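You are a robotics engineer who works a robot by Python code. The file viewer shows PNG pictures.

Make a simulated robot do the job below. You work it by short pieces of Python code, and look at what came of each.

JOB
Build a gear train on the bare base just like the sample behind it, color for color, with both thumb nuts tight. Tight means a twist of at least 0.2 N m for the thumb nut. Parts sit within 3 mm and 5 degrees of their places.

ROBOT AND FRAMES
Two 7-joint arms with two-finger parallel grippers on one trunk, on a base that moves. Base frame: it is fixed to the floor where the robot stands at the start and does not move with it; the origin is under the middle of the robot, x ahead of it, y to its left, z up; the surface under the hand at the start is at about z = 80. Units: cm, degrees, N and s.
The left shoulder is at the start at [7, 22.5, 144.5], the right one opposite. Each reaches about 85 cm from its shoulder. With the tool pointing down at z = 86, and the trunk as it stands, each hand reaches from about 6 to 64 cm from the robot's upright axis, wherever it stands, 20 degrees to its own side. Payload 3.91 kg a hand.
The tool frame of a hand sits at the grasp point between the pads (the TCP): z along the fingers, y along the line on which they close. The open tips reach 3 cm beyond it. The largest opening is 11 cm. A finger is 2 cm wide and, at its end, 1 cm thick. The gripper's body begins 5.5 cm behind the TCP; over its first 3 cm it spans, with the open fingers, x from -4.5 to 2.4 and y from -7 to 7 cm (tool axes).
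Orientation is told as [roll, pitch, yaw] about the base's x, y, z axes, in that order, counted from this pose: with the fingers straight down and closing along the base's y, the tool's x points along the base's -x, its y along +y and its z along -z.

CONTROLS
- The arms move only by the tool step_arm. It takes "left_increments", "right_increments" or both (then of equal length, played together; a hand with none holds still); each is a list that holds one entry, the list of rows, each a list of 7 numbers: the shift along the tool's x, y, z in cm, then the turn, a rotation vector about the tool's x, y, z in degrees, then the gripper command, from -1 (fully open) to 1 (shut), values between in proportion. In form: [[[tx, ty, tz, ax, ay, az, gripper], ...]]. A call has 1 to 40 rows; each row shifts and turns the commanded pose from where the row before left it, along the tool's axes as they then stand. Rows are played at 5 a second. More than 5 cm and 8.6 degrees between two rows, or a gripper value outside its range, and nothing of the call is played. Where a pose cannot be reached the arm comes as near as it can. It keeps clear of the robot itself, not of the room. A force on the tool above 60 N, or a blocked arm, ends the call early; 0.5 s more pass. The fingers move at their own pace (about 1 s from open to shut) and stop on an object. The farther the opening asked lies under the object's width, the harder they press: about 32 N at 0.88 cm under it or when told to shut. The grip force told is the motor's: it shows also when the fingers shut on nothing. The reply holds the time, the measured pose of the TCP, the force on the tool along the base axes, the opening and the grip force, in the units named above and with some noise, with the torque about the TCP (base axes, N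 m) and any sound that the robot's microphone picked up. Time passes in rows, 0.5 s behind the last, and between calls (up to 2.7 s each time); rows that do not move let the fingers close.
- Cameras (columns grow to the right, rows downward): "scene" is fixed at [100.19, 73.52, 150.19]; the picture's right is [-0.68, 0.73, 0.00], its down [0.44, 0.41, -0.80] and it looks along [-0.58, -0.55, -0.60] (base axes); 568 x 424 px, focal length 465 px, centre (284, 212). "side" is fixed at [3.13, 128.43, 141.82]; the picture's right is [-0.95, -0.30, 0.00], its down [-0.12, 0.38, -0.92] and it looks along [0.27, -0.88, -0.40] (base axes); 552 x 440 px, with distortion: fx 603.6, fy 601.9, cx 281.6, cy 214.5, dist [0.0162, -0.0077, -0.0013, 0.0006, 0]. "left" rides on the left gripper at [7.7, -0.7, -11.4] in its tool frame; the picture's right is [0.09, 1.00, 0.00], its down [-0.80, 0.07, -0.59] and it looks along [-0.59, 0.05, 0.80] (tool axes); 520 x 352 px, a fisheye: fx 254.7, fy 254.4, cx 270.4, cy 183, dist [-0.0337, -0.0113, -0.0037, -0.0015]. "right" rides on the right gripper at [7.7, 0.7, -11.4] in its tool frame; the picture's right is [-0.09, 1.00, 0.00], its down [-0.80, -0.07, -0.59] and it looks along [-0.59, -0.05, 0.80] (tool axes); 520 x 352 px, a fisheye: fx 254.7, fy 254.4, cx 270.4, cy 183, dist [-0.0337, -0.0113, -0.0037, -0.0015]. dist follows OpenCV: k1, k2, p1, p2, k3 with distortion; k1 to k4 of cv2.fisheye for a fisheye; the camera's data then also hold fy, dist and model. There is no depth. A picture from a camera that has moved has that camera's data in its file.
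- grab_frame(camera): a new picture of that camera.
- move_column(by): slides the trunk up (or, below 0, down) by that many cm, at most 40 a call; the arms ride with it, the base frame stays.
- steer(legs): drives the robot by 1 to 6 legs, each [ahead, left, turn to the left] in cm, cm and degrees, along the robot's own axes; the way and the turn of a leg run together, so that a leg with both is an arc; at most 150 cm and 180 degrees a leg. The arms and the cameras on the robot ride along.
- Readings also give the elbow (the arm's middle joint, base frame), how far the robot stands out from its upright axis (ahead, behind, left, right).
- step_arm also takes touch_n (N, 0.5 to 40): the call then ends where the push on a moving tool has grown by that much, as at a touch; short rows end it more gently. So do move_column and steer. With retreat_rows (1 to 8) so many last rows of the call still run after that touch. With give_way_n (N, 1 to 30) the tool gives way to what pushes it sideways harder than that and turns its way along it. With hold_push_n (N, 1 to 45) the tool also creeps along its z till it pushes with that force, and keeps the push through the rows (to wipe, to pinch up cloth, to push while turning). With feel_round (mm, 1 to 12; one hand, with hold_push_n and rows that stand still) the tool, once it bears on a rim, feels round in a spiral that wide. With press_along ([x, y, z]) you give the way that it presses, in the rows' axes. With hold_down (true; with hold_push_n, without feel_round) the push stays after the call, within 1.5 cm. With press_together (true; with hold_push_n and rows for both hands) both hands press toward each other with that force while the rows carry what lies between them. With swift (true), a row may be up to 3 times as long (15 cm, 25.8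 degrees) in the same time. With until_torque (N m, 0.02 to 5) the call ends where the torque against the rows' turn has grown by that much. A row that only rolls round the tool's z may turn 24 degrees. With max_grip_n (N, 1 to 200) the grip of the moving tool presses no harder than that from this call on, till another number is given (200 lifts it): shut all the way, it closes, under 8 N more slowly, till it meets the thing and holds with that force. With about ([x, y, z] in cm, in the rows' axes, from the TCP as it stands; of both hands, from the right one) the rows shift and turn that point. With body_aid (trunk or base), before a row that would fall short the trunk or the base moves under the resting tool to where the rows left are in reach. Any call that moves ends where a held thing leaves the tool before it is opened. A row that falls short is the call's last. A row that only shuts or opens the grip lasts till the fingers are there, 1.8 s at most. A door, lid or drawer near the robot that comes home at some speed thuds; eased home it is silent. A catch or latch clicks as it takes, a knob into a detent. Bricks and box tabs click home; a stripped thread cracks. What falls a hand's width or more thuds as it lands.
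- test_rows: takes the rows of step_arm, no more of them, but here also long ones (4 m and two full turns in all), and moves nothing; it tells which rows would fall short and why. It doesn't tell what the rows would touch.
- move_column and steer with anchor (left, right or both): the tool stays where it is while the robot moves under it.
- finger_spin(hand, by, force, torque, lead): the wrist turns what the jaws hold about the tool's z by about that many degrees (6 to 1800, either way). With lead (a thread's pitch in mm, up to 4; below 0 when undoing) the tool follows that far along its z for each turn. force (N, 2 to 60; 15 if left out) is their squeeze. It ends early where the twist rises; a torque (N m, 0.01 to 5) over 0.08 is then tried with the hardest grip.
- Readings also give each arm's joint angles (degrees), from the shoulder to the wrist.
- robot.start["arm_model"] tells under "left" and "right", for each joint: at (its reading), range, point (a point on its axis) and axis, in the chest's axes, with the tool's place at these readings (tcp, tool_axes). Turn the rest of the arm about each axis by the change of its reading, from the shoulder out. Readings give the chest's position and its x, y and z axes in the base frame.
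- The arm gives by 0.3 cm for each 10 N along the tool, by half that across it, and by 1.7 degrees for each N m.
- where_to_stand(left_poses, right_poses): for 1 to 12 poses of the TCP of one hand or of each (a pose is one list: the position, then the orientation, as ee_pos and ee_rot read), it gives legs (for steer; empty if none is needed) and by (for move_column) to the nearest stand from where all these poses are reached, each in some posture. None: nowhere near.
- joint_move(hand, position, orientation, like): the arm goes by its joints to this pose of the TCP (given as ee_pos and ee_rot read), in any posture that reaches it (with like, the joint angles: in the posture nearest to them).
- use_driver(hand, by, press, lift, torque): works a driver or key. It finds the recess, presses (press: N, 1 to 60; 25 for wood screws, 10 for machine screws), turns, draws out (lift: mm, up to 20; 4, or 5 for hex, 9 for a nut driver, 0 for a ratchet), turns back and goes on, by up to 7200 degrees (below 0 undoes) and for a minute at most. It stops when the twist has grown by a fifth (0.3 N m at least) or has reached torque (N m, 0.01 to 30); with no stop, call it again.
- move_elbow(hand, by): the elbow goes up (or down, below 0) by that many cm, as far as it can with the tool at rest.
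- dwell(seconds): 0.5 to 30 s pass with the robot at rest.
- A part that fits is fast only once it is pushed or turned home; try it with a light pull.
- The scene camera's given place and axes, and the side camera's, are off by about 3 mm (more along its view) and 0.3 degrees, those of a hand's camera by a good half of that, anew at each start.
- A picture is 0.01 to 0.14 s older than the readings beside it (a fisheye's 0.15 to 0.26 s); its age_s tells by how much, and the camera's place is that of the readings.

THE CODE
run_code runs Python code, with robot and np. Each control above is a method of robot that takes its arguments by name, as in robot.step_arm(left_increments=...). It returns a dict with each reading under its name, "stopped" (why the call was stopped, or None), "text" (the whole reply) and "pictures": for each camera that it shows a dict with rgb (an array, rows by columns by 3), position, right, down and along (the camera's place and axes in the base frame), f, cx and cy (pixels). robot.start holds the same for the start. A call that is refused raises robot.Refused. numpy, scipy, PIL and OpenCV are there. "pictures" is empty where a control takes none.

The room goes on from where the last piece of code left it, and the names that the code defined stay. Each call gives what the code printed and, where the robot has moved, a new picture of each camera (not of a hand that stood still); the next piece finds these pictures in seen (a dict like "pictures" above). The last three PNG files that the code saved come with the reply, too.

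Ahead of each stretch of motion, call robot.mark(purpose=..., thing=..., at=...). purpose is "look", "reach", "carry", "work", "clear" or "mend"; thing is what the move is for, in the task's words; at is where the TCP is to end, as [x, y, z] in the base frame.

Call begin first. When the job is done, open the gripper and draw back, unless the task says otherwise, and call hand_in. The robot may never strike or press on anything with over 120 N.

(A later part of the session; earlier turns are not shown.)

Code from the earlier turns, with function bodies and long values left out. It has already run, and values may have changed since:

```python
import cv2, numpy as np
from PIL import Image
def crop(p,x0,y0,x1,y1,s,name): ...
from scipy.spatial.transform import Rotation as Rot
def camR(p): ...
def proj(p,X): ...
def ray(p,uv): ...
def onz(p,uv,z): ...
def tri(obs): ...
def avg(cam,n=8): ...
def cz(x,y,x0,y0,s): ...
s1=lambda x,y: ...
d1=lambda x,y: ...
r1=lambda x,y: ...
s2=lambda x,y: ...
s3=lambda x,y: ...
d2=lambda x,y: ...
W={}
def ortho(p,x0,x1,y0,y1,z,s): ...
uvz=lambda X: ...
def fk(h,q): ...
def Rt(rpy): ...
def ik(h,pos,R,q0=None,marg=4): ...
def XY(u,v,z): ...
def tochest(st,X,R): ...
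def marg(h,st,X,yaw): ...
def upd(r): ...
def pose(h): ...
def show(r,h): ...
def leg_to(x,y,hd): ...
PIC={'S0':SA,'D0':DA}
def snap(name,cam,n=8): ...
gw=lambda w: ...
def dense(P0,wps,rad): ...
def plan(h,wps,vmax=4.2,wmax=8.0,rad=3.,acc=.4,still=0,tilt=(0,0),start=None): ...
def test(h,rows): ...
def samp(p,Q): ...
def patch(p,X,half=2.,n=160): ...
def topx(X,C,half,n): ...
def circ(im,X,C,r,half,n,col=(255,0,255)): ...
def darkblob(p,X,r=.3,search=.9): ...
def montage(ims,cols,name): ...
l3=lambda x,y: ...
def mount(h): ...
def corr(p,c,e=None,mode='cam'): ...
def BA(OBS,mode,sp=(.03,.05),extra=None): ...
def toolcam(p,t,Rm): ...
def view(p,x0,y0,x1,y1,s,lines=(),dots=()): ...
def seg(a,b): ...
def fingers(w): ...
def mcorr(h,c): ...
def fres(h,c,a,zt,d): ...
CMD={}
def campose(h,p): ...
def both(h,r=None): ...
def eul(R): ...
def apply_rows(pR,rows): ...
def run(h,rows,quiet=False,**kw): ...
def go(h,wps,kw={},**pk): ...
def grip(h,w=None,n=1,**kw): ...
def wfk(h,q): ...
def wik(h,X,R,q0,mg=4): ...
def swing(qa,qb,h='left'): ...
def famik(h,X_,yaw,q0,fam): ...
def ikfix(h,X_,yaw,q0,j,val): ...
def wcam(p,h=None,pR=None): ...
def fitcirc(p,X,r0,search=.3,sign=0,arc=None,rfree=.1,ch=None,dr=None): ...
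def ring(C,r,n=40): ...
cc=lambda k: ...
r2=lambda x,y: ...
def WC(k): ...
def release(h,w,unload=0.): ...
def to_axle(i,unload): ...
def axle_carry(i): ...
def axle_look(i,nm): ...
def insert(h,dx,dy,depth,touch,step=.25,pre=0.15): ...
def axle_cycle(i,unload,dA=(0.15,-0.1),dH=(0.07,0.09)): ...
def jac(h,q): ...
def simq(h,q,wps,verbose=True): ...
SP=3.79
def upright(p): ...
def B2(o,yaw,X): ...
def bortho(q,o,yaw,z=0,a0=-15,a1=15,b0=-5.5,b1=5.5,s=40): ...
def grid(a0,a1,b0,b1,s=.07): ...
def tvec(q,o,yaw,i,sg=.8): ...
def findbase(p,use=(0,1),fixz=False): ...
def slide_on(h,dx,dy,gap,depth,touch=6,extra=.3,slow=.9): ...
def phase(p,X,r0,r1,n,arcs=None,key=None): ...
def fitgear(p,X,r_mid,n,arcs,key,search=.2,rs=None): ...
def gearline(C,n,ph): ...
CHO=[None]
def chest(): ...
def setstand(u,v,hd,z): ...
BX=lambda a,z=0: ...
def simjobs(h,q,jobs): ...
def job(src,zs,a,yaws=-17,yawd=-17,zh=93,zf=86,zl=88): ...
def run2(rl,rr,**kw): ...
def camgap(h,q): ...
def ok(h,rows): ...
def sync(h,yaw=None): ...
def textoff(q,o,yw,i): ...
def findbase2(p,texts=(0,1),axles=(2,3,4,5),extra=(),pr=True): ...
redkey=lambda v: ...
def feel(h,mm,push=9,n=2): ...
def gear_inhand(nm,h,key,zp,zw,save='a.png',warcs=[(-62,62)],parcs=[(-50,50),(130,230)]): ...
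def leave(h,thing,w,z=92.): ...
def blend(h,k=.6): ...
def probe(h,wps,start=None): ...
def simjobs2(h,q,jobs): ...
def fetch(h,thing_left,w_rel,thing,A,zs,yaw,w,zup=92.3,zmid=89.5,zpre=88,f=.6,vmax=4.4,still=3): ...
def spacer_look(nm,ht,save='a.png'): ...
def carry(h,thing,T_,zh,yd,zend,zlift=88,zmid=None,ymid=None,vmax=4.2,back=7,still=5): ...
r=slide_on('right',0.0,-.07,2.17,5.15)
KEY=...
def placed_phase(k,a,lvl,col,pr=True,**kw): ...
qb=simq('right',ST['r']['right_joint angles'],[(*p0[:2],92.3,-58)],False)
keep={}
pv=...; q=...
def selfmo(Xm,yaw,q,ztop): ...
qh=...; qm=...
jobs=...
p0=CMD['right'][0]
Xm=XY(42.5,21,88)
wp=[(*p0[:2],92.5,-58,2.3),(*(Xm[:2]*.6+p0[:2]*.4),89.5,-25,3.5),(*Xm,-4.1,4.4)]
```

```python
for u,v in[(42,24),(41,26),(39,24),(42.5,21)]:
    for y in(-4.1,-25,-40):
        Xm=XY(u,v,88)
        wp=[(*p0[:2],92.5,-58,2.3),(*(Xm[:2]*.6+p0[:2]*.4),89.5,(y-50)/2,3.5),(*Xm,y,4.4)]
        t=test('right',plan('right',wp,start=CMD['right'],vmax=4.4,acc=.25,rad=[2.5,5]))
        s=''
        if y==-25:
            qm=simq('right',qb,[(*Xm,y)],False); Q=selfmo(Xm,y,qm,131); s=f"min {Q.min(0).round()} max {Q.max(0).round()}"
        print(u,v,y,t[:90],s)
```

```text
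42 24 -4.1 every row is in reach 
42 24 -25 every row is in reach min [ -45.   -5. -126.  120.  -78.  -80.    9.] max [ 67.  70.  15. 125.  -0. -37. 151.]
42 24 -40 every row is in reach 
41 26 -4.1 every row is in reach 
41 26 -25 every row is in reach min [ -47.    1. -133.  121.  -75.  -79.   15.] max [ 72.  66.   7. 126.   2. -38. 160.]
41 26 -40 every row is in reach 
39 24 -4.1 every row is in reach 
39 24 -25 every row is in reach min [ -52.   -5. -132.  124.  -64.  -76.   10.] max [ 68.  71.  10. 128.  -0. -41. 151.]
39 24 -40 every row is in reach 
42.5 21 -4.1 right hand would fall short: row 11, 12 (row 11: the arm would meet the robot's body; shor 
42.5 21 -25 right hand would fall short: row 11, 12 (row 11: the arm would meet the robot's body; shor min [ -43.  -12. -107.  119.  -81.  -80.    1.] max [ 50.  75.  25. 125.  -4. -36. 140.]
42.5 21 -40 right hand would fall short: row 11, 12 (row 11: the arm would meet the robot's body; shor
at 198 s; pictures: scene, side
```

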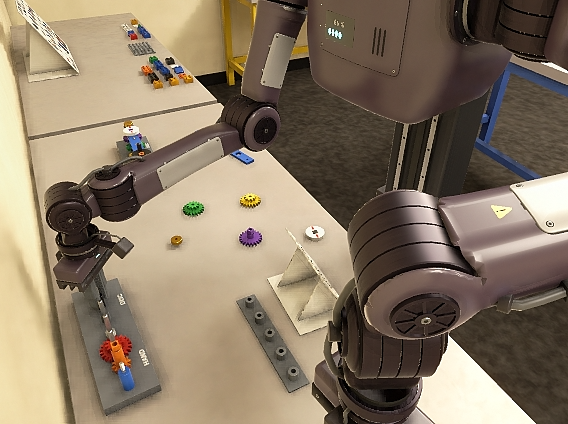

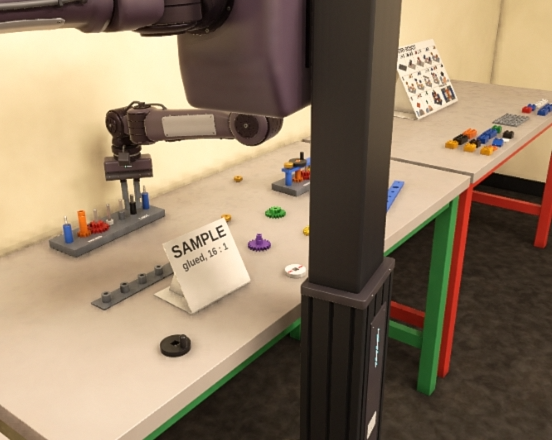

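```python
Xm=XY(41,24.5,88.3)
wp=[(*p0[:2],92.5,-58,2.3),(*(Xm[:2]*.6+p0[:2]*.4),89.5,-27,3.5),(*Xm,-4.1,4.4)]
ok('right',plan('right',wp,start=CMD['right'],vmax=4.4,acc=.25,rad=[2.5,5]))
leave('right','black spacer',2.3)
robot.mark(purpose='reach',thing='yellow gear',at=[34.68,.07,84.05])
r=run('right',plan('right',wp,start=CMD['right'],vmax=4.4,acc=.25,rad=[2.5,5])); print(r['right_elbow'])
snap('Ry0','right',8)
r=upd(robot.move_elbow(hand='right',by=float(133-r['right_elbow'][2]))); show(r,'right'); print(r['right_elbow'],both('right')[0]-CMD['right'][0])
snap('Ry1','right',8)
```

```text
t=201.8 right pos [46.83, 9.41, 88.25] rot [-0.1, -0.1, -3.8] F [0.0, -0.3, -0.2] T [0.01, -0.01, 0.01] w 4.32 g 0.0 q [-47.9, -4.0, 5.6, 126.5, -7.8, -78.2, -4.6] stop: None
   > right joints allow a turn about the tool's z of: [110.0, -280.0]
   cmd [46.84  9.33 88.3 ] [ 0.   0.  -4.1] read-cmd [-0.01  0.08 -0.05] cam-cmd [0.18 0.2  0.18] [-0.12 -0.18 -3.75]
[12.84, 18.33, 116.62]
t=204.6 right pos [46.96, 9.33, 88.28] rot [0.0, 0.0, -3.9] F [0.0, -0.1, 0.6] T [0.01, -0.01, 0.02] w 4.32 g 0.0 q [-24.4, 53.5, -21.1, 123.2, -64.9, -54.1, 103.6] stop: None
   > right hand out of reach, approached as far as the arm can: row 1
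[23.4, -9.58, 120.48] [ 0.11 -0.06  0.11]
at 205 s; pictures: scene, right, side
```

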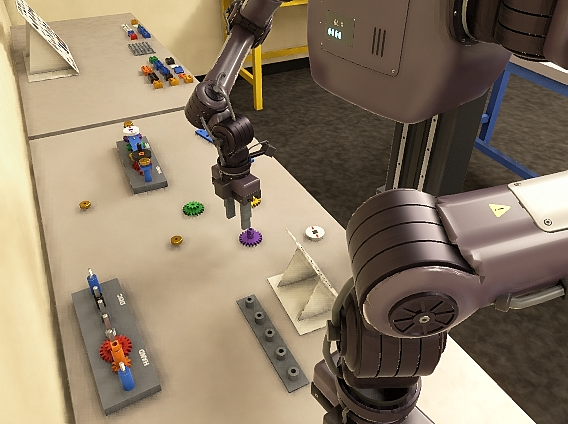

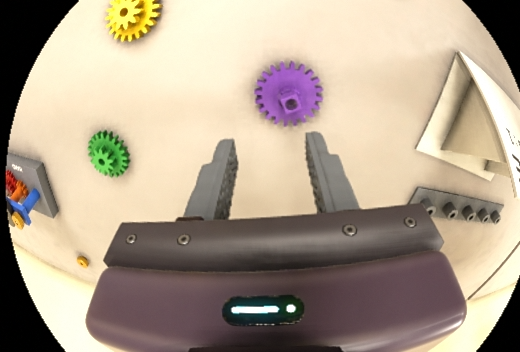

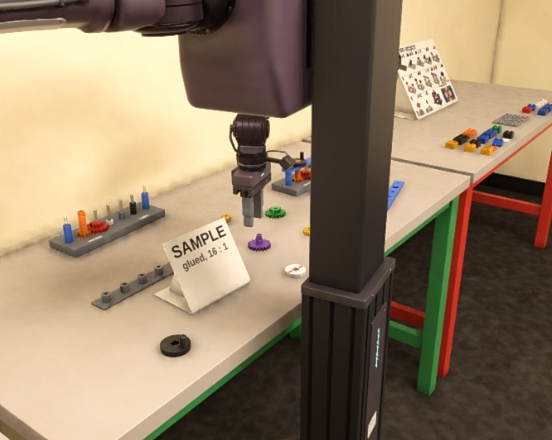

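```python
r=upd(robot.move_elbow(hand='right',by=11.5)); show(r,'right'); print(r['right_elbow'],both('right')[0]-CMD['right'][0])
snap('Ry2','right',10); ims=[]
for col,k in[('yellow','Ry1'),('yellow','Ry2'),('green','Ry2'),('purple','Ry1'),('purple','Ry2')]:
    q=wcam(PIC[k],pR=((PIC[k]['tcp']+campose('right',PIC[k])[0])/2,PIC[k]['Rtool'])); zt=83.05 if col=='purple' else 81.9
    Cc,rr_,sc_=fitcirc(q,np.r_[W[col][:2],zt],.4,search=.5,sign=1,rfree=.03)
    Cg,ph,s_=fitgear(q,np.r_[Cc[:2],80.7],2.5,20,[(0,360)],KEY[col],search=.1)
    print(col,k,Cc,'wheel',Cg,round(ph,1),round(s_,2))
    if k=='Ry2': ims.append(patch(q,Cc,1.5 if col=='purple' else 3.2,400))
montage(ims,3,'a.png')
```

```text
t=207.7 right pos [46.98, 9.33, 88.28] rot [0.0, -0.1, -3.9] F [1.0, 1.0, 0.3] T [-0.01, 0.01, -0.04] w 4.32 g 0.0 q [70.6, 63.3, -131.7, 125.8, -39.9, -38.3, 132.2] stop: None
[42.24, -14.89, 131.82] [ 0.12 -0.06  0.1 ]
yellow Ry1 [34.86  0.16 81.9 ] wheel [34.79  0.11 80.7 ] 5.4 0.61
yellow Ry2 [34.85  0.09 81.9 ] wheel [34.78  0.04 80.7 ] 5.2 0.62
green Ry2 [47.01 -7.49 81.9 ] wheel [47.03 -7.58 80.7 ] 2.1 0.72
purple Ry1 [45.   11.02 83.05] wheel [44.99 11.03 80.7 ] 3.8 0.92
purple Ry2 [44.99 10.95 83.05] wheel [44.98 10.96 80.7 ] 3.9 0.92
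at 208 s; pictures: scene, side, a.png
```

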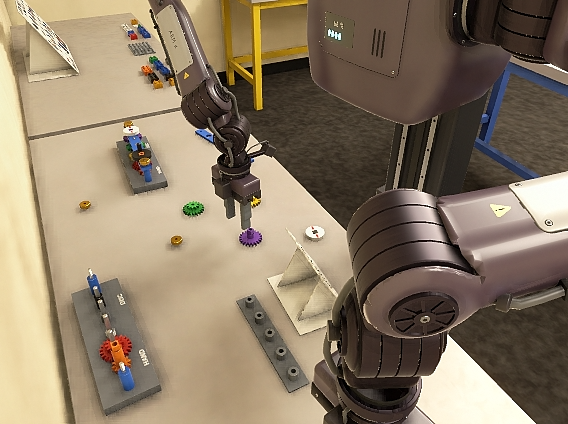

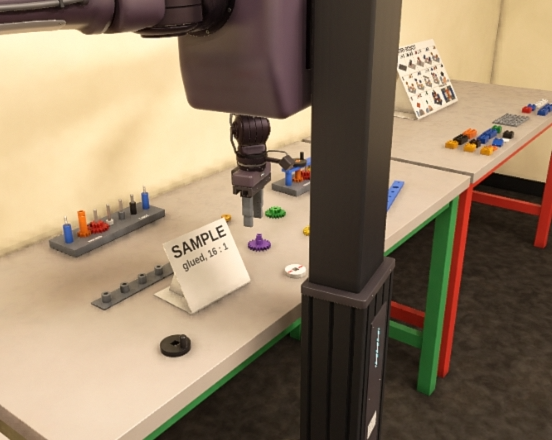

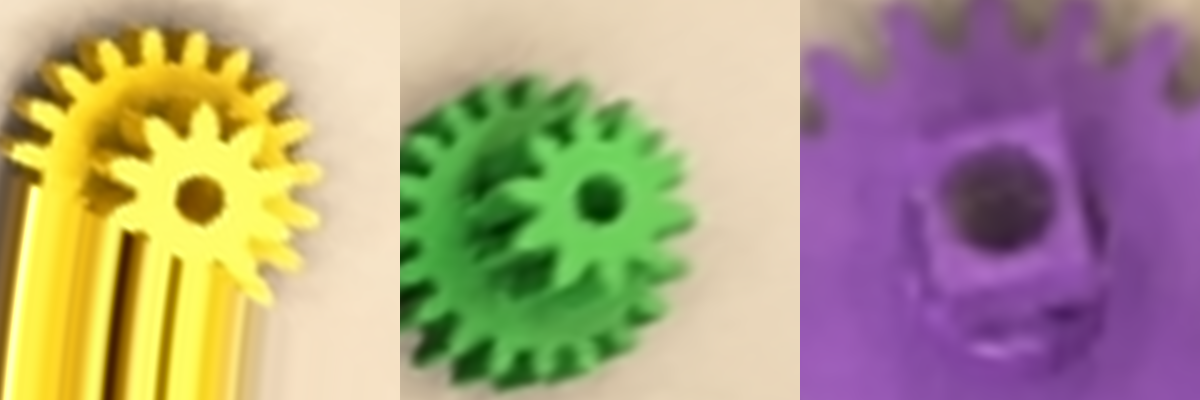

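```python
blend('right',.7); A=np.array([34.76,.07])
r=run('right',ok('right',plan('right',[(*A,87.3,-4.1,4.4),(*A,84.05,-4.1,4.4)],start=CMD['right'],vmax=3.,acc=.3,rad=2,still=3)))
gear_inhand('Ry3','right',KEY['yellow'],2.15,3.3)
```

```text
t=211.0 right pos [34.62, -0.01, 84.02] rot [0.1, 0.0, -3.9] F [-0.1, -0.4, -0.7] T [0.03, -0.01, -0.03] w 4.32 g 0.0 q [47.8, 86.2, -132.1, 119.4, -6.6, -31.7, 90.6] stop: None
   > right joints allow a turn about the tool's z of: [80.0, -260.0]
   cmd [34.76  0.07 84.05] [ 0.   0.  -4.1] read-cmd [-0.14 -0.08 -0.03] cam-cmd [-0.01 -0.    0.07] [ 0.05 -0.13 -3.87]
bore [-0.07 -0.    2.15] 0.396 wheel [-0.01 -0.01  3.3 ] 9.5 0.88 pinion [-0.07 -0.    2.15] 0.3 0.89
at 211 s; pictures: scene, right, side, a.png
```

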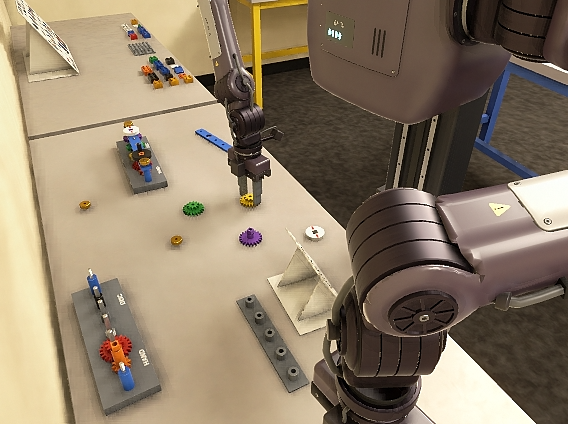

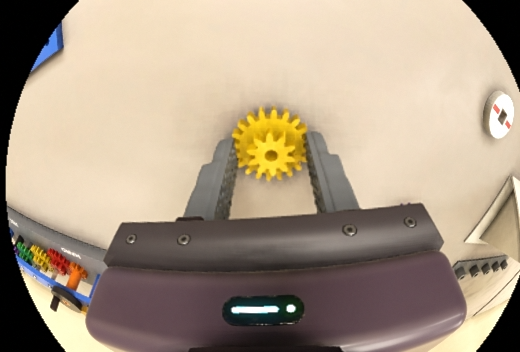

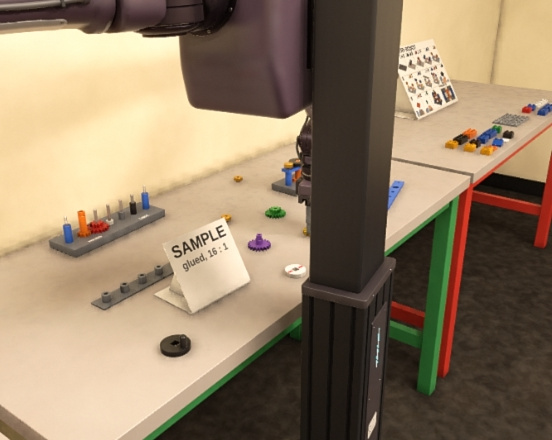

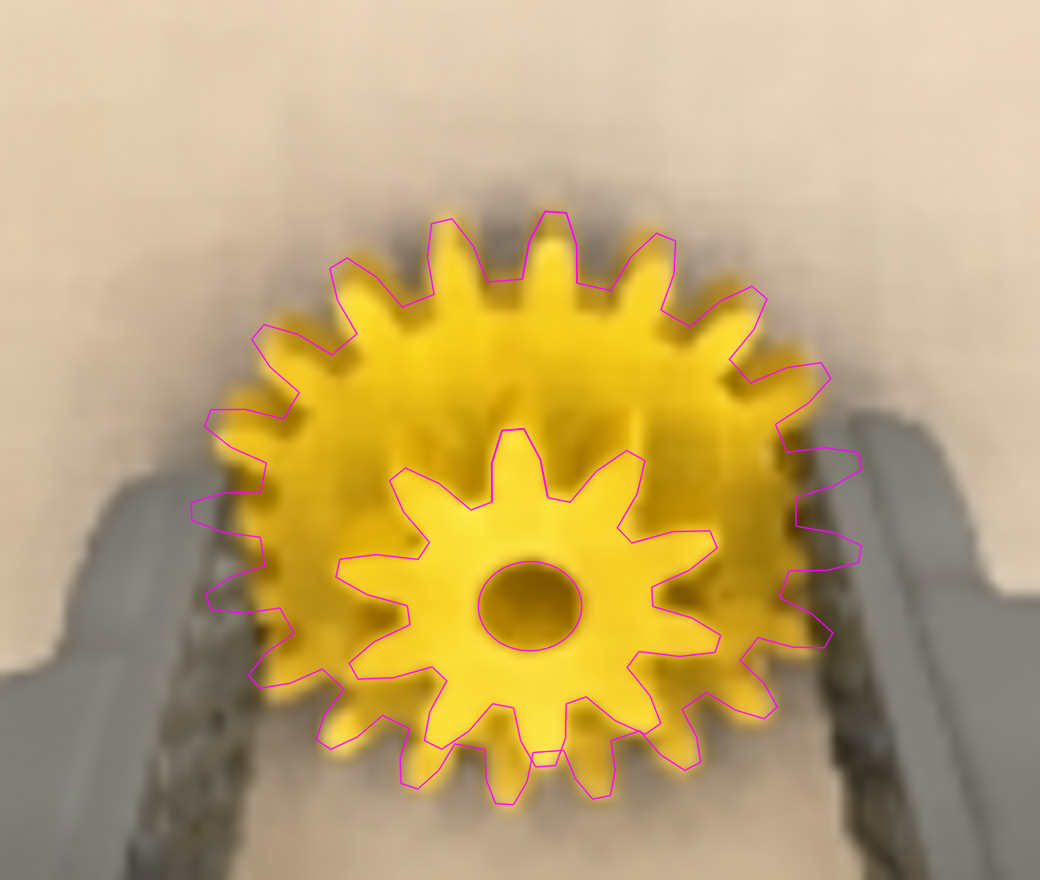

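```python
r=grip('right'); blend('right')
T_=BX(0)-Rt([0,0,32.3])@np.array([-.07,0,0])
r=carry('right','yellow gear',T_,92.5,32.3,87.1,zlift=88.5)
Cc,ph,pp=gear_inhand('Ry4','right',KEY['yellow'],2.15,3.3)
p=PIC['Ry4']; o,yw,q,Rm=findbase2(p,axles=(4,5)); X0=Rm.T@B2(o,yw,[0,0,5.15])[0]; print('axle top in tool',X0,'tool yaw',eul(Rm),'base yaw',yw)
Image.fromarray(view(q,130,0,430,200,4,[ring(B2(o,yw,[a*SP,0,5.05])[0],.4) for a in range(-2,2)]+[ring(B2(o,yw,[2*SP,0,6.05])[0],.41),ring(B2(o,yw,[-11.8,0,4.05])[0],.9)])).save('b.png')
```

```text
t=212.1 right pos [34.64, 0.14, 84.01] rot [0.0, 0.1, -3.9] F [0.5, 0.4, 1.9] T [0.01, -0.02, 0.02] w 2.86 g 32.0 q [47.8, 86.3, -132.0, 119.5, -6.8, -31.8, 90.6] stop: None
   > right joints allow a turn about the tool's z of: [80.0, -260.0]
   cmd [34.76  0.07 84.05] [ 0.   0.  -4.1] read-cmd [-0.12  0.07 -0.04] cam-cmd [0.02 0.13 0.06] [ 0.1   0.02 -3.88]
t=217.0 right pos [81.7, 13.88, 92.4] rot [-0.1, 0.0, 32.5] F [0.8, -1.1, -0.4] T [-0.03, 0.03, 0.02] w 2.86 g 32.0 q [73.9, 21.5, -100.1, 63.3, -68.8, -6.6, 90.1] stop: None
   > right joints allow a turn about the tool's z of: [90.0, -290.0]
   cmd [81.87 13.75 92.5 ] [ 0.   0.  32.3] read-cmd [-0.17  0.13 -0.1 ] cam-cmd [-0.14  0.14  0.06] [-0.18 -0.01 32.59]
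bore [-0.08 -0.02  2.15] 0.395 wheel [0.04 0.05 3.3 ] 7.9 0.82 pinion [-0.02 -0.03  2.15] 1.0 0.46
   base world [81.75 13.68 82.04] yaw 73.16 [('text0', [-0.1, 0.2]), ('text1', [-0.1, 0.0]), ('ax4', [0.7, -0.6]), ('ax5', [0.7, -0.9])]
axle top in tool [ 0.08 -0.18  5.29] tool yaw [-0.14 -0.   32.54] base yaw 73.15848935766971
at 217 s; pictures: scene, right, side, a.png, b.png
```

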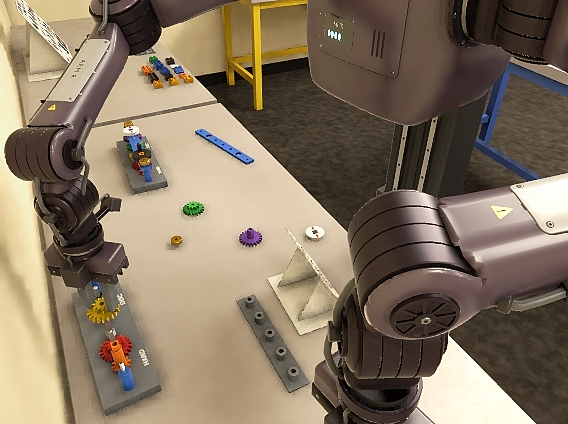

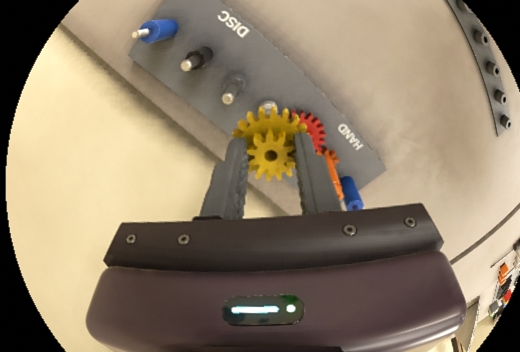

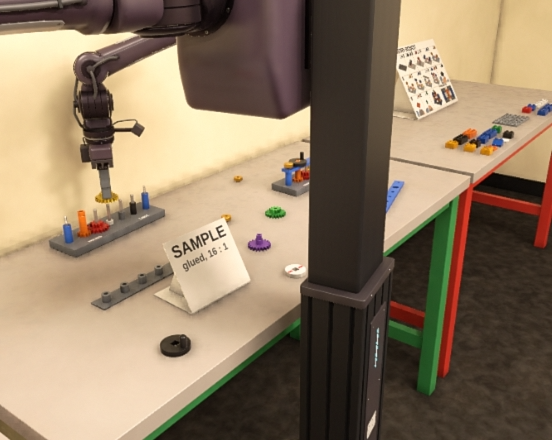

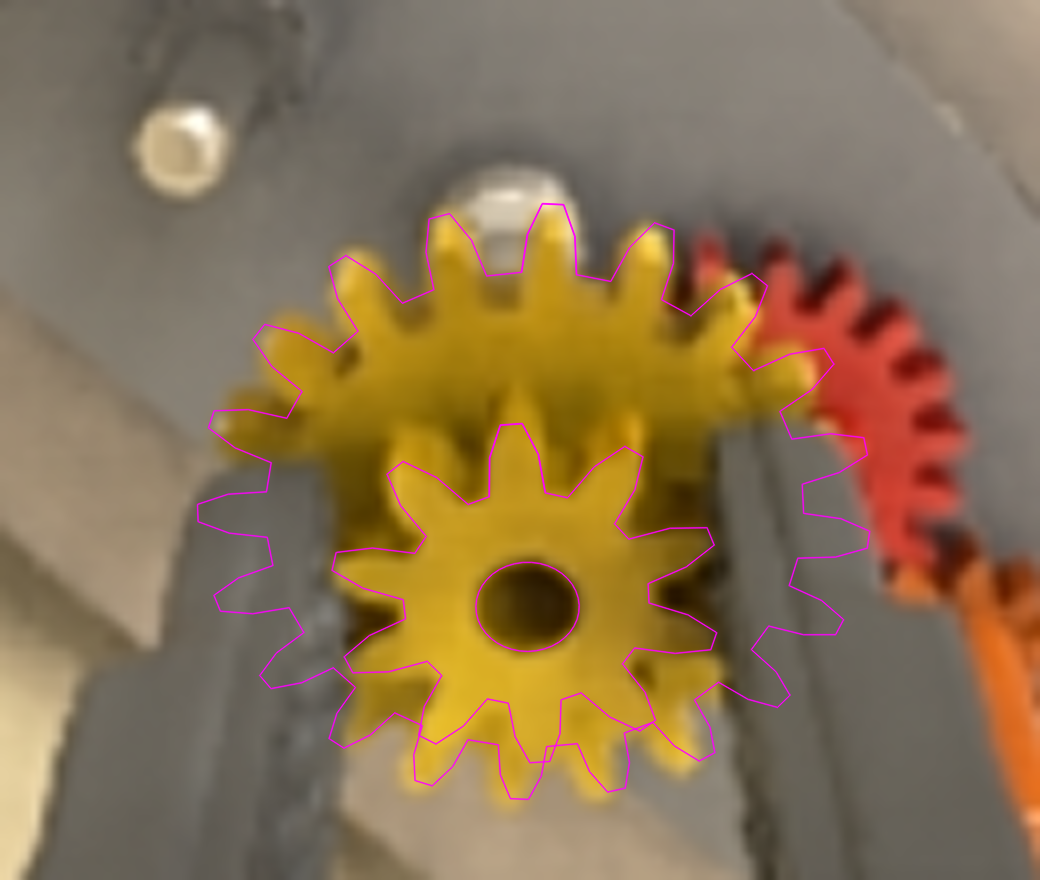

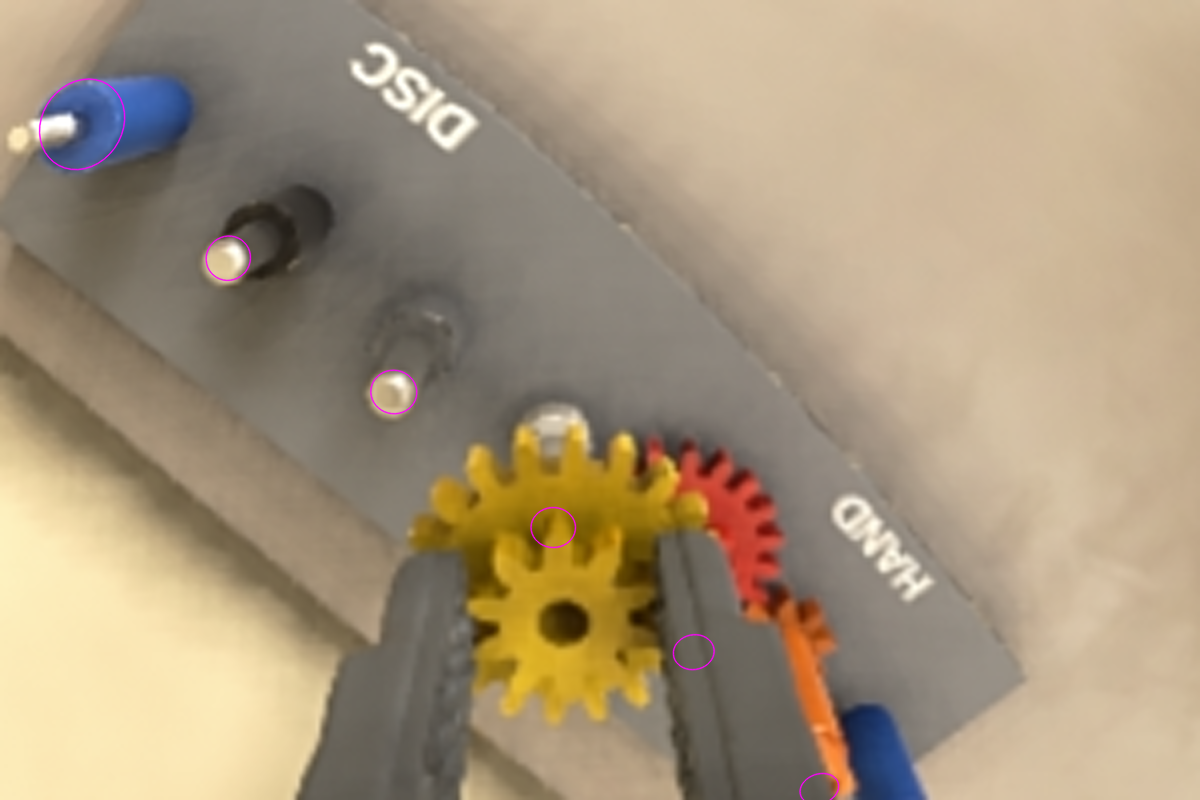

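```python
r=slide_on('right',.14,-.18,1.24,4.1); print(CMD['right'][0])
p=snap('Ry5','right',8); Image.fromarray(view(p,180,40,380,200,6)).save('a.png')
```

```text
t=221.4 right pos [81.9, 13.69, 87.1] rot [0.0, 0.0, 32.7] F [0.4, 2.3, -0.8] T [0.09, 0.0, 0.0] w 2.86 g 32.2 q [68.5, 17.3, -101.8, 53.5, -62.9, -6.0, 85.0] stop: stopped in row 18 (right hand): the force on the tool changed by as much as was asked; the commanded pose now lies on the row's line, as far along as the tool got
   > right joints allow a turn about the tool's z of: [240.0, -280.0]
   > stopped in row 18 (right hand): the force on the tool changed by as much as was asked; the commanded pose now lies on the row's line, as far along as the tool got
   cmd [81.85 13.53 86.86] [ 0.   0.  32.3] read-cmd [0.05 0.16 0.24] cam-cmd [0.09 0.18 0.18] [-0.05 -0.15 32.57]
[81.85 13.53 87.07]
at 221 s; pictures: scene, right, side, a.png
```

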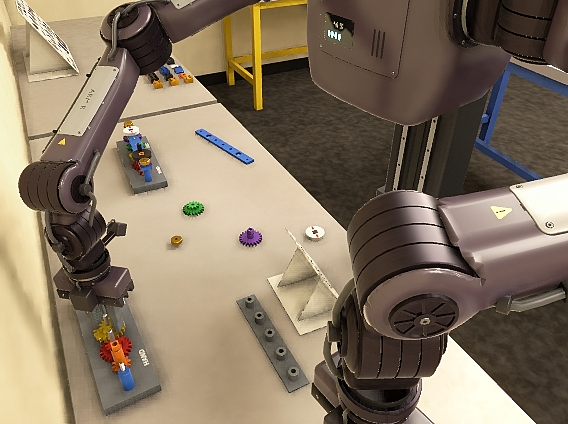

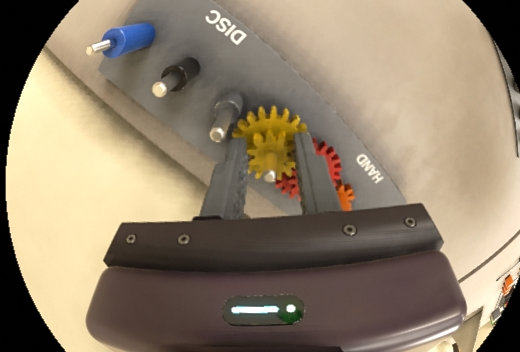

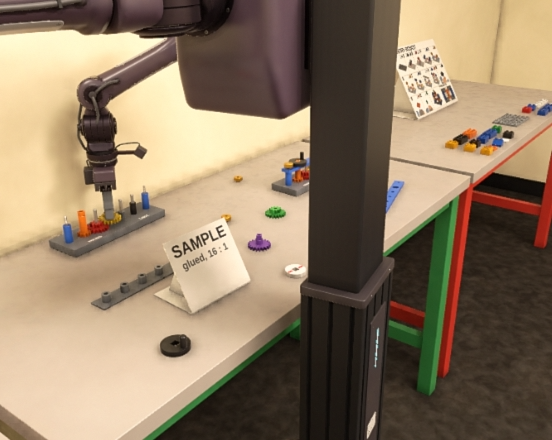

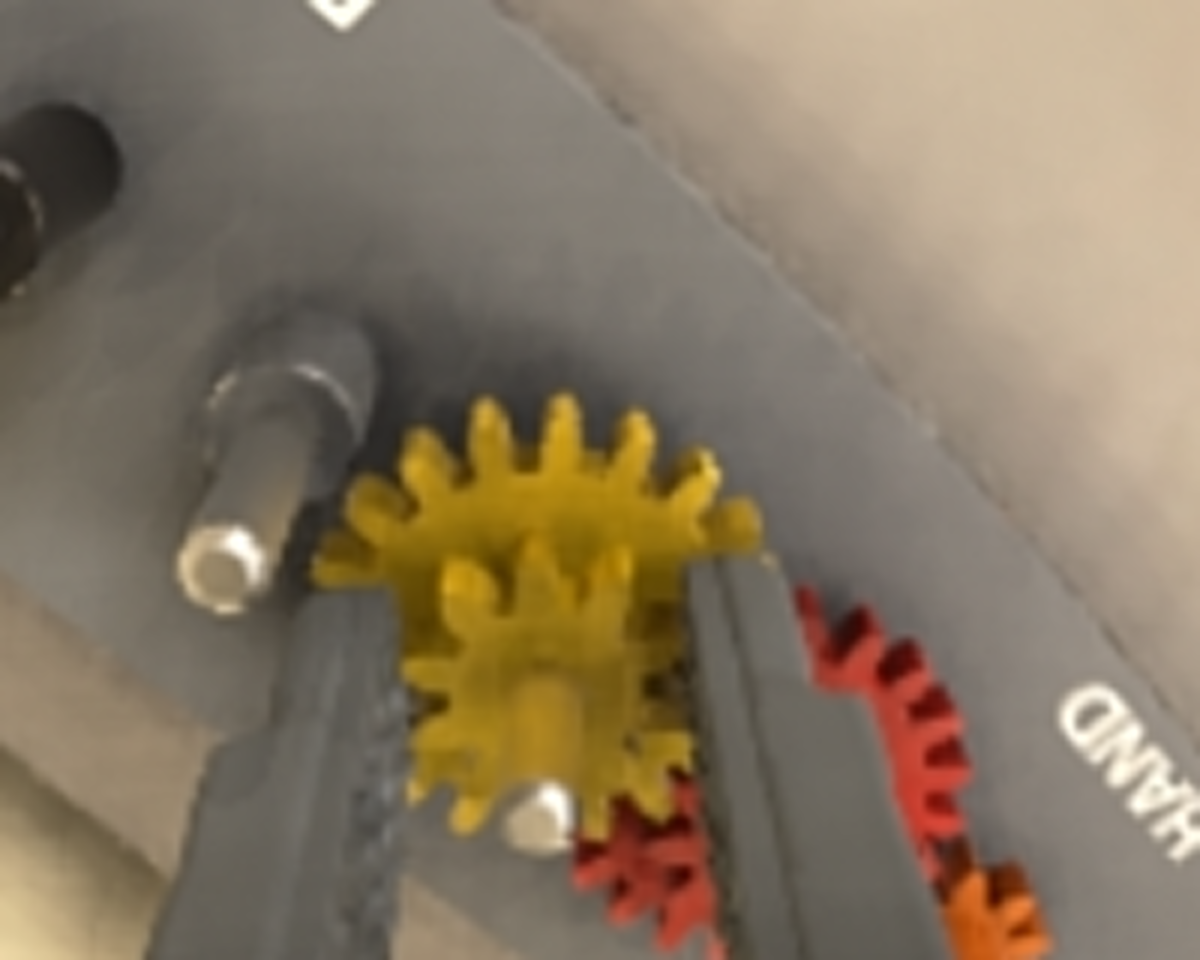

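```python
blend('right',.6)
r=fetch('right','yellow gear',3.5,'green gear',[46.95,-7.65],84.05,10.7,4.4,zup=92.8,zmid=90.5)
gear_inhand('Rn1','right',KEY['green'],2.15,3.3)
```

```text
t=226.6 right pos [46.89, -7.59, 84.08] rot [0.0, 0.1, 11.1] F [0.8, -0.2, 0.3] T [0.02, -0.01, -0.01] w 4.35 g 0.0 q [46.6, 83.5, -106.2, 106.3, -32.1, -18.4, 83.0] stop: None
   > right joints allow a turn about the tool's z of: [90.0, -260.0]
   cmd [46.95 -7.65 84.05] [ 0.   0.  10.7] read-cmd [-0.06  0.06  0.03] cam-cmd [-0.08 -0.08  0.21] [ 0.07 -0.11 11.04]
bore [-0.22  0.04  2.15] 0.395 wheel [-0.17  0.06  3.3 ] 9.6 0.87 pinion [-0.18  0.05  2.15] 0.9 0.71
at 227 s; pictures: scene, right, side, a.png
```

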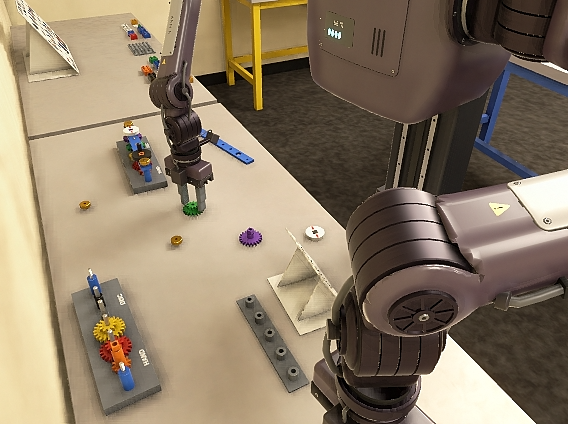

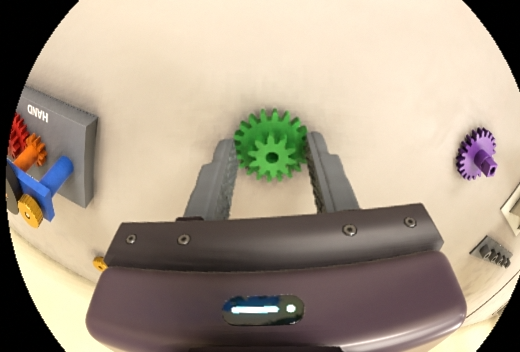

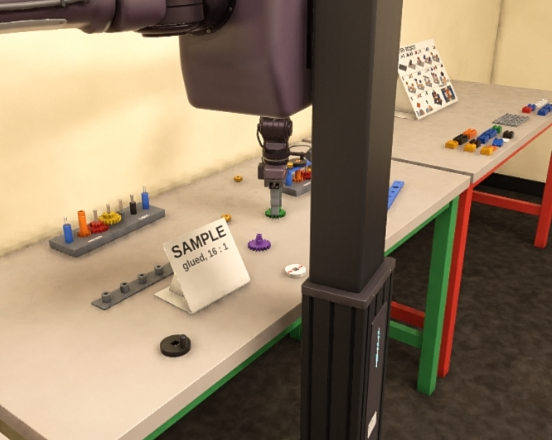

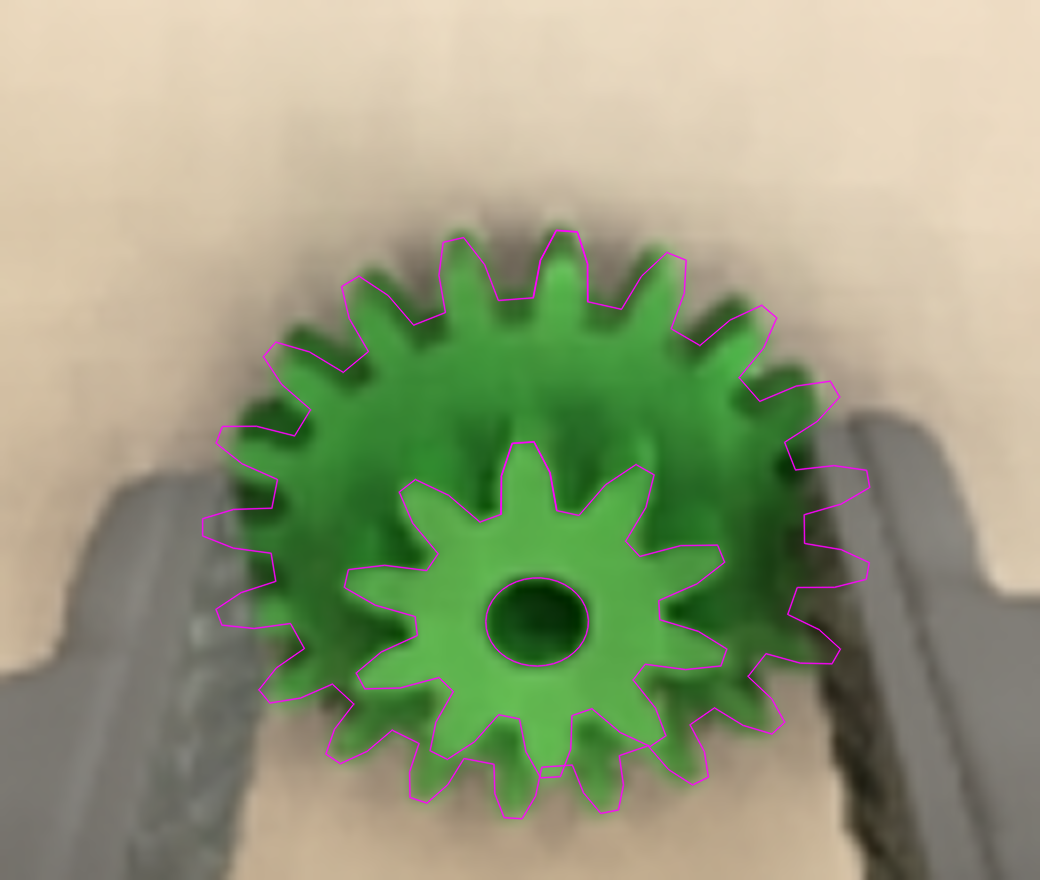

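```python
r=run('right',[[-.22,0,.07,0,0,0,gw(3.6)],[0,0,0,0,0,0,1.]]); blend('right',.4)
T_=BX(-SP)+[-.05,-.1,0]
r=carry('right','green gear',T_,92.5,39.2,88.1,zlift=88.5)
Cc,ph,pp=gear_inhand('Rn2','right',KEY['green'],2.15,3.3)
p=PIC['Rn2']; o,yw,q,Rm=findbase2(p,axles=(5,)); X0=Rm.T@B2(o,yw,[-SP,0,5.15])[0]; print('axle top in tool',X0,'tool yaw',eul(Rm),'base yaw',yw)
Image.fromarray(view(q,130,0,430,200,4,[ring(B2(o,yw,[a*SP,0,5.05])[0],.4) for a in range(-2,2)]+[ring(B2(o,yw,[-11.8,0,4.05])[0],.9),gearline(B2(o,yw,[0,0,1.8])[0],20,yw-4.6+9)])).save('b.png')
```

```text
t=227.6 right pos [47.01, -7.65, 84.09] rot [0.1, 0.2, 11.1] F [0.5, 0.2, -0.5] T [0.02, 0.01, -0.04] w 2.86 g 31.9 q [46.7, 83.0, -106.0, 106.0, -32.6, -18.4, 83.4] stop: None
   > right joints allow a turn about the tool's z of: [90.0, -260.0]
   cmd [47.17 -7.61 83.98] [ 0.   0.  10.7] read-cmd [-0.16 -0.04  0.11] cam-cmd [-0.02 -0.04  0.15] [ 0.06  0.06 10.99]
t=232.2 right pos [80.61, 10.1, 92.42] rot [-0.2, 0.2, 39.1] F [0.3, 0.4, 0.7] T [0.0, -0.01, -0.01] w 2.86 g 32.6 q [72.7, 27.6, -97.7, 66.5, -69.4, -8.1, 80.0] stop: None
   > right joints allow a turn about the tool's z of: [100.0, -280.0]
   cmd [80.77 10.07 92.5 ] [ 0.   0.  39.2] read-cmd [-0.16  0.03 -0.08] cam-cmd [-0.04  0.04 -0.05] [-0.13  0.17 39.11]
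bore [-0.01 -0.03  2.15] 0.392 wheel [0.13 0.01 3.3 ] 9.8 0.88 pinion [ 0.15 -0.03  2.15] 2.6 0.35
   base world [81.8  13.77 82.01] yaw 73.13 [('text0', [-0.1, 0.1]), ('text1', [-0.0, 0.0]), ('ax5', [1.3, -0.7])]
axle top in tool [-0.07  0.03  5.28] tool yaw [-0.16  0.19 39.1 ] base yaw 73.13153400358973
at 232 s; pictures: scene, right, side, a.png, b.png
```

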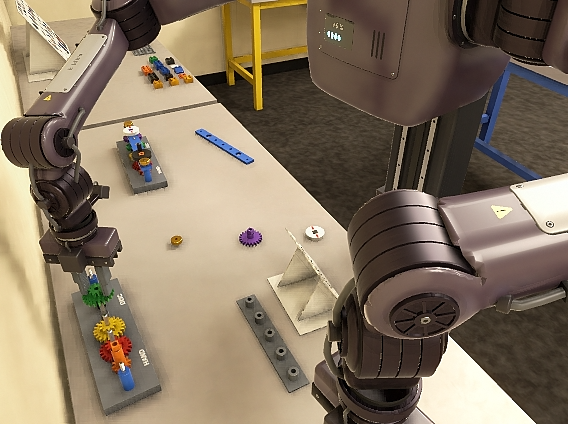

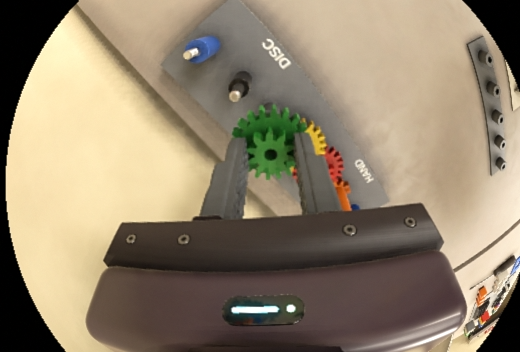

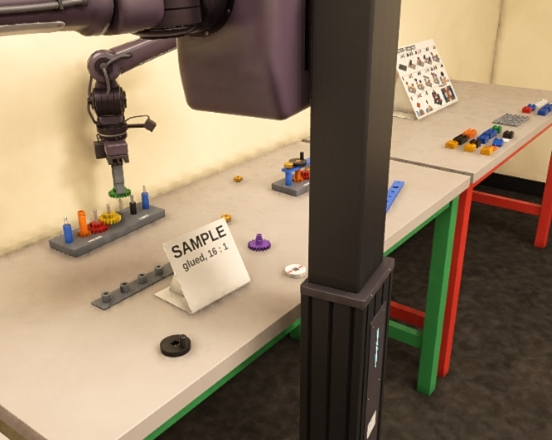

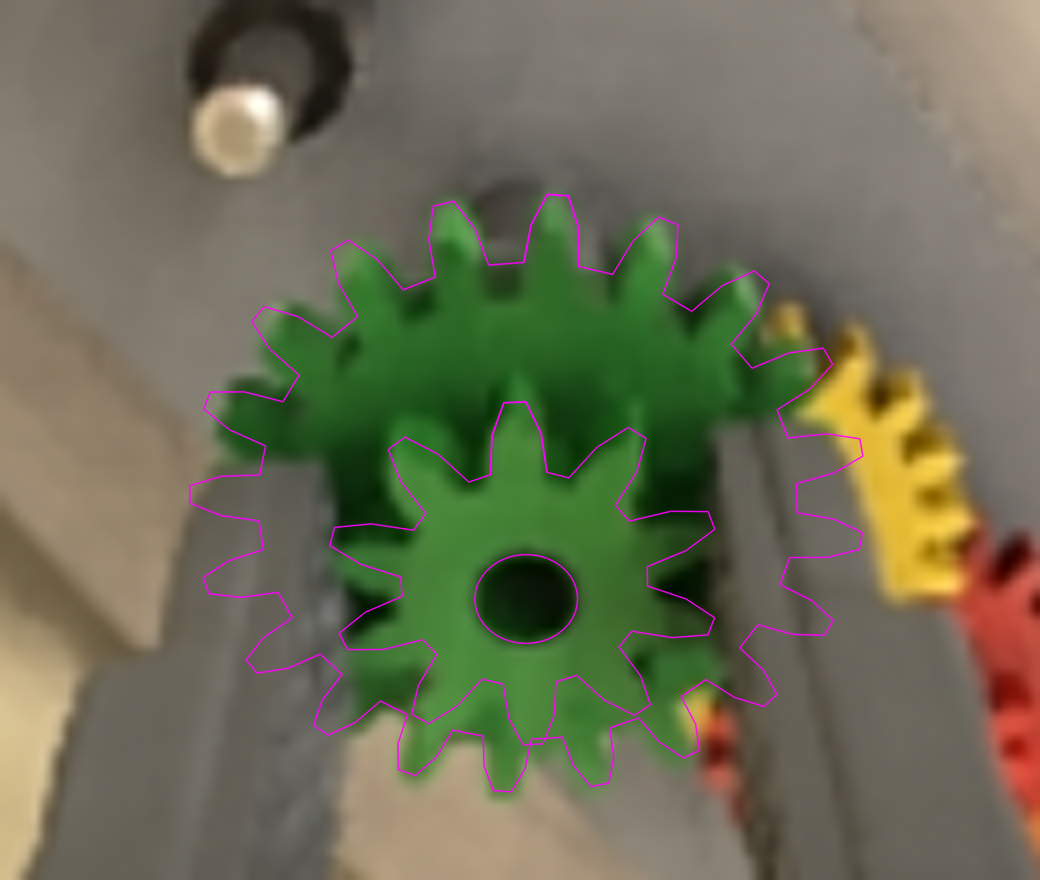

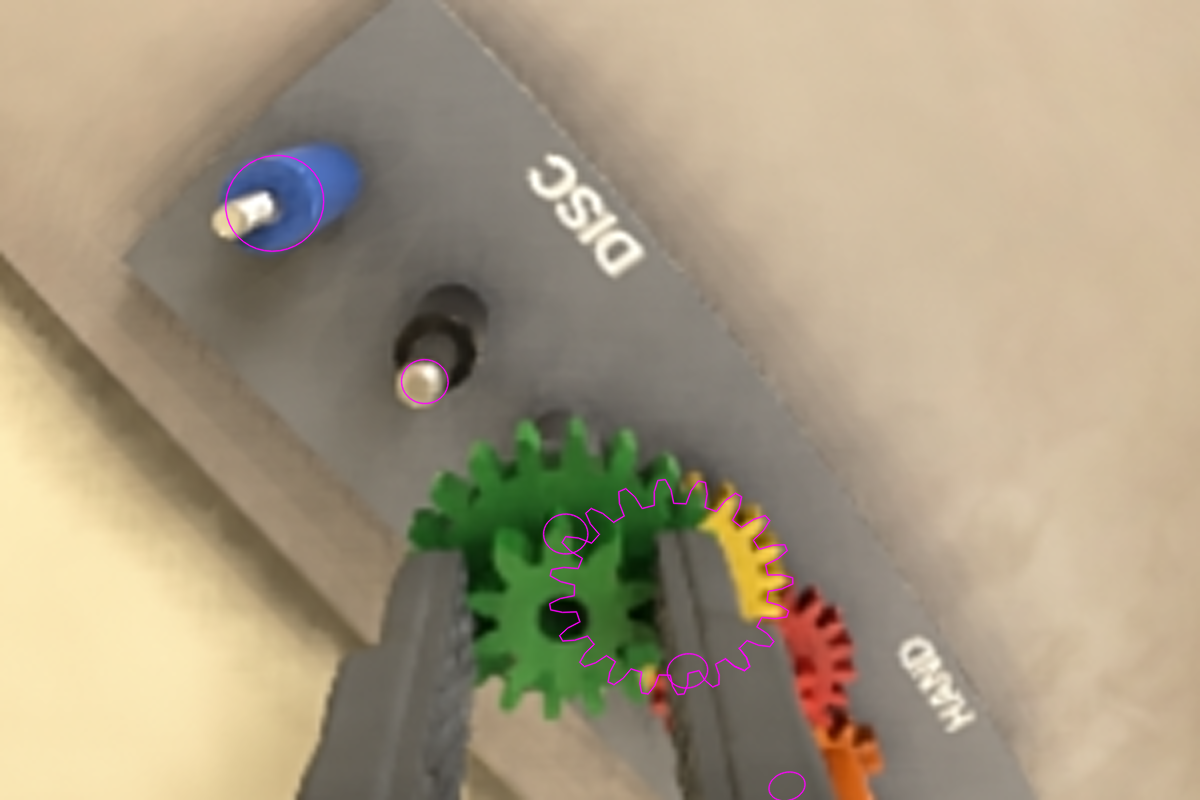

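```python
r=slide_on('right',-.05,.02,1.2,3.1); print(CMD['right'][0])
p=snap('Rn3','right',8); Image.fromarray(view(p,180,40,380,200,6)).save('a.png')
```

```text
t=236.2 right pos [80.76, 10.04, 87.89] rot [0.0, 0.1, 39.2] F [0.1, 0.5, 0.3] T [0.07, -0.04, 0.02] w 2.86 g 31.9 q [68.5, 24.1, -99.1, 59.0, -64.5, -7.9, 76.2] stop: stopped in row 16 (right hand): the force on the tool changed by as much as was asked; the commanded pose now lies on the row's line, as far along as the tool got
   > right joints allow a turn about the tool's z of: [270.0, -270.0]
   > stopped in row 16 (right hand): the force on the tool changed by as much as was asked; the commanded pose now lies on the row's line, as far along as the tool got
   cmd [80.8  10.11 87.9 ] [ 0.   0.  39.2] read-cmd [-0.04 -0.07 -0.01] cam-cmd [-0.03 -0.02  0.16] [-0.13  0.11 39.18]
[80.8  10.11 87.98]
at 236 s; pictures: scene, right, side, a.png
```

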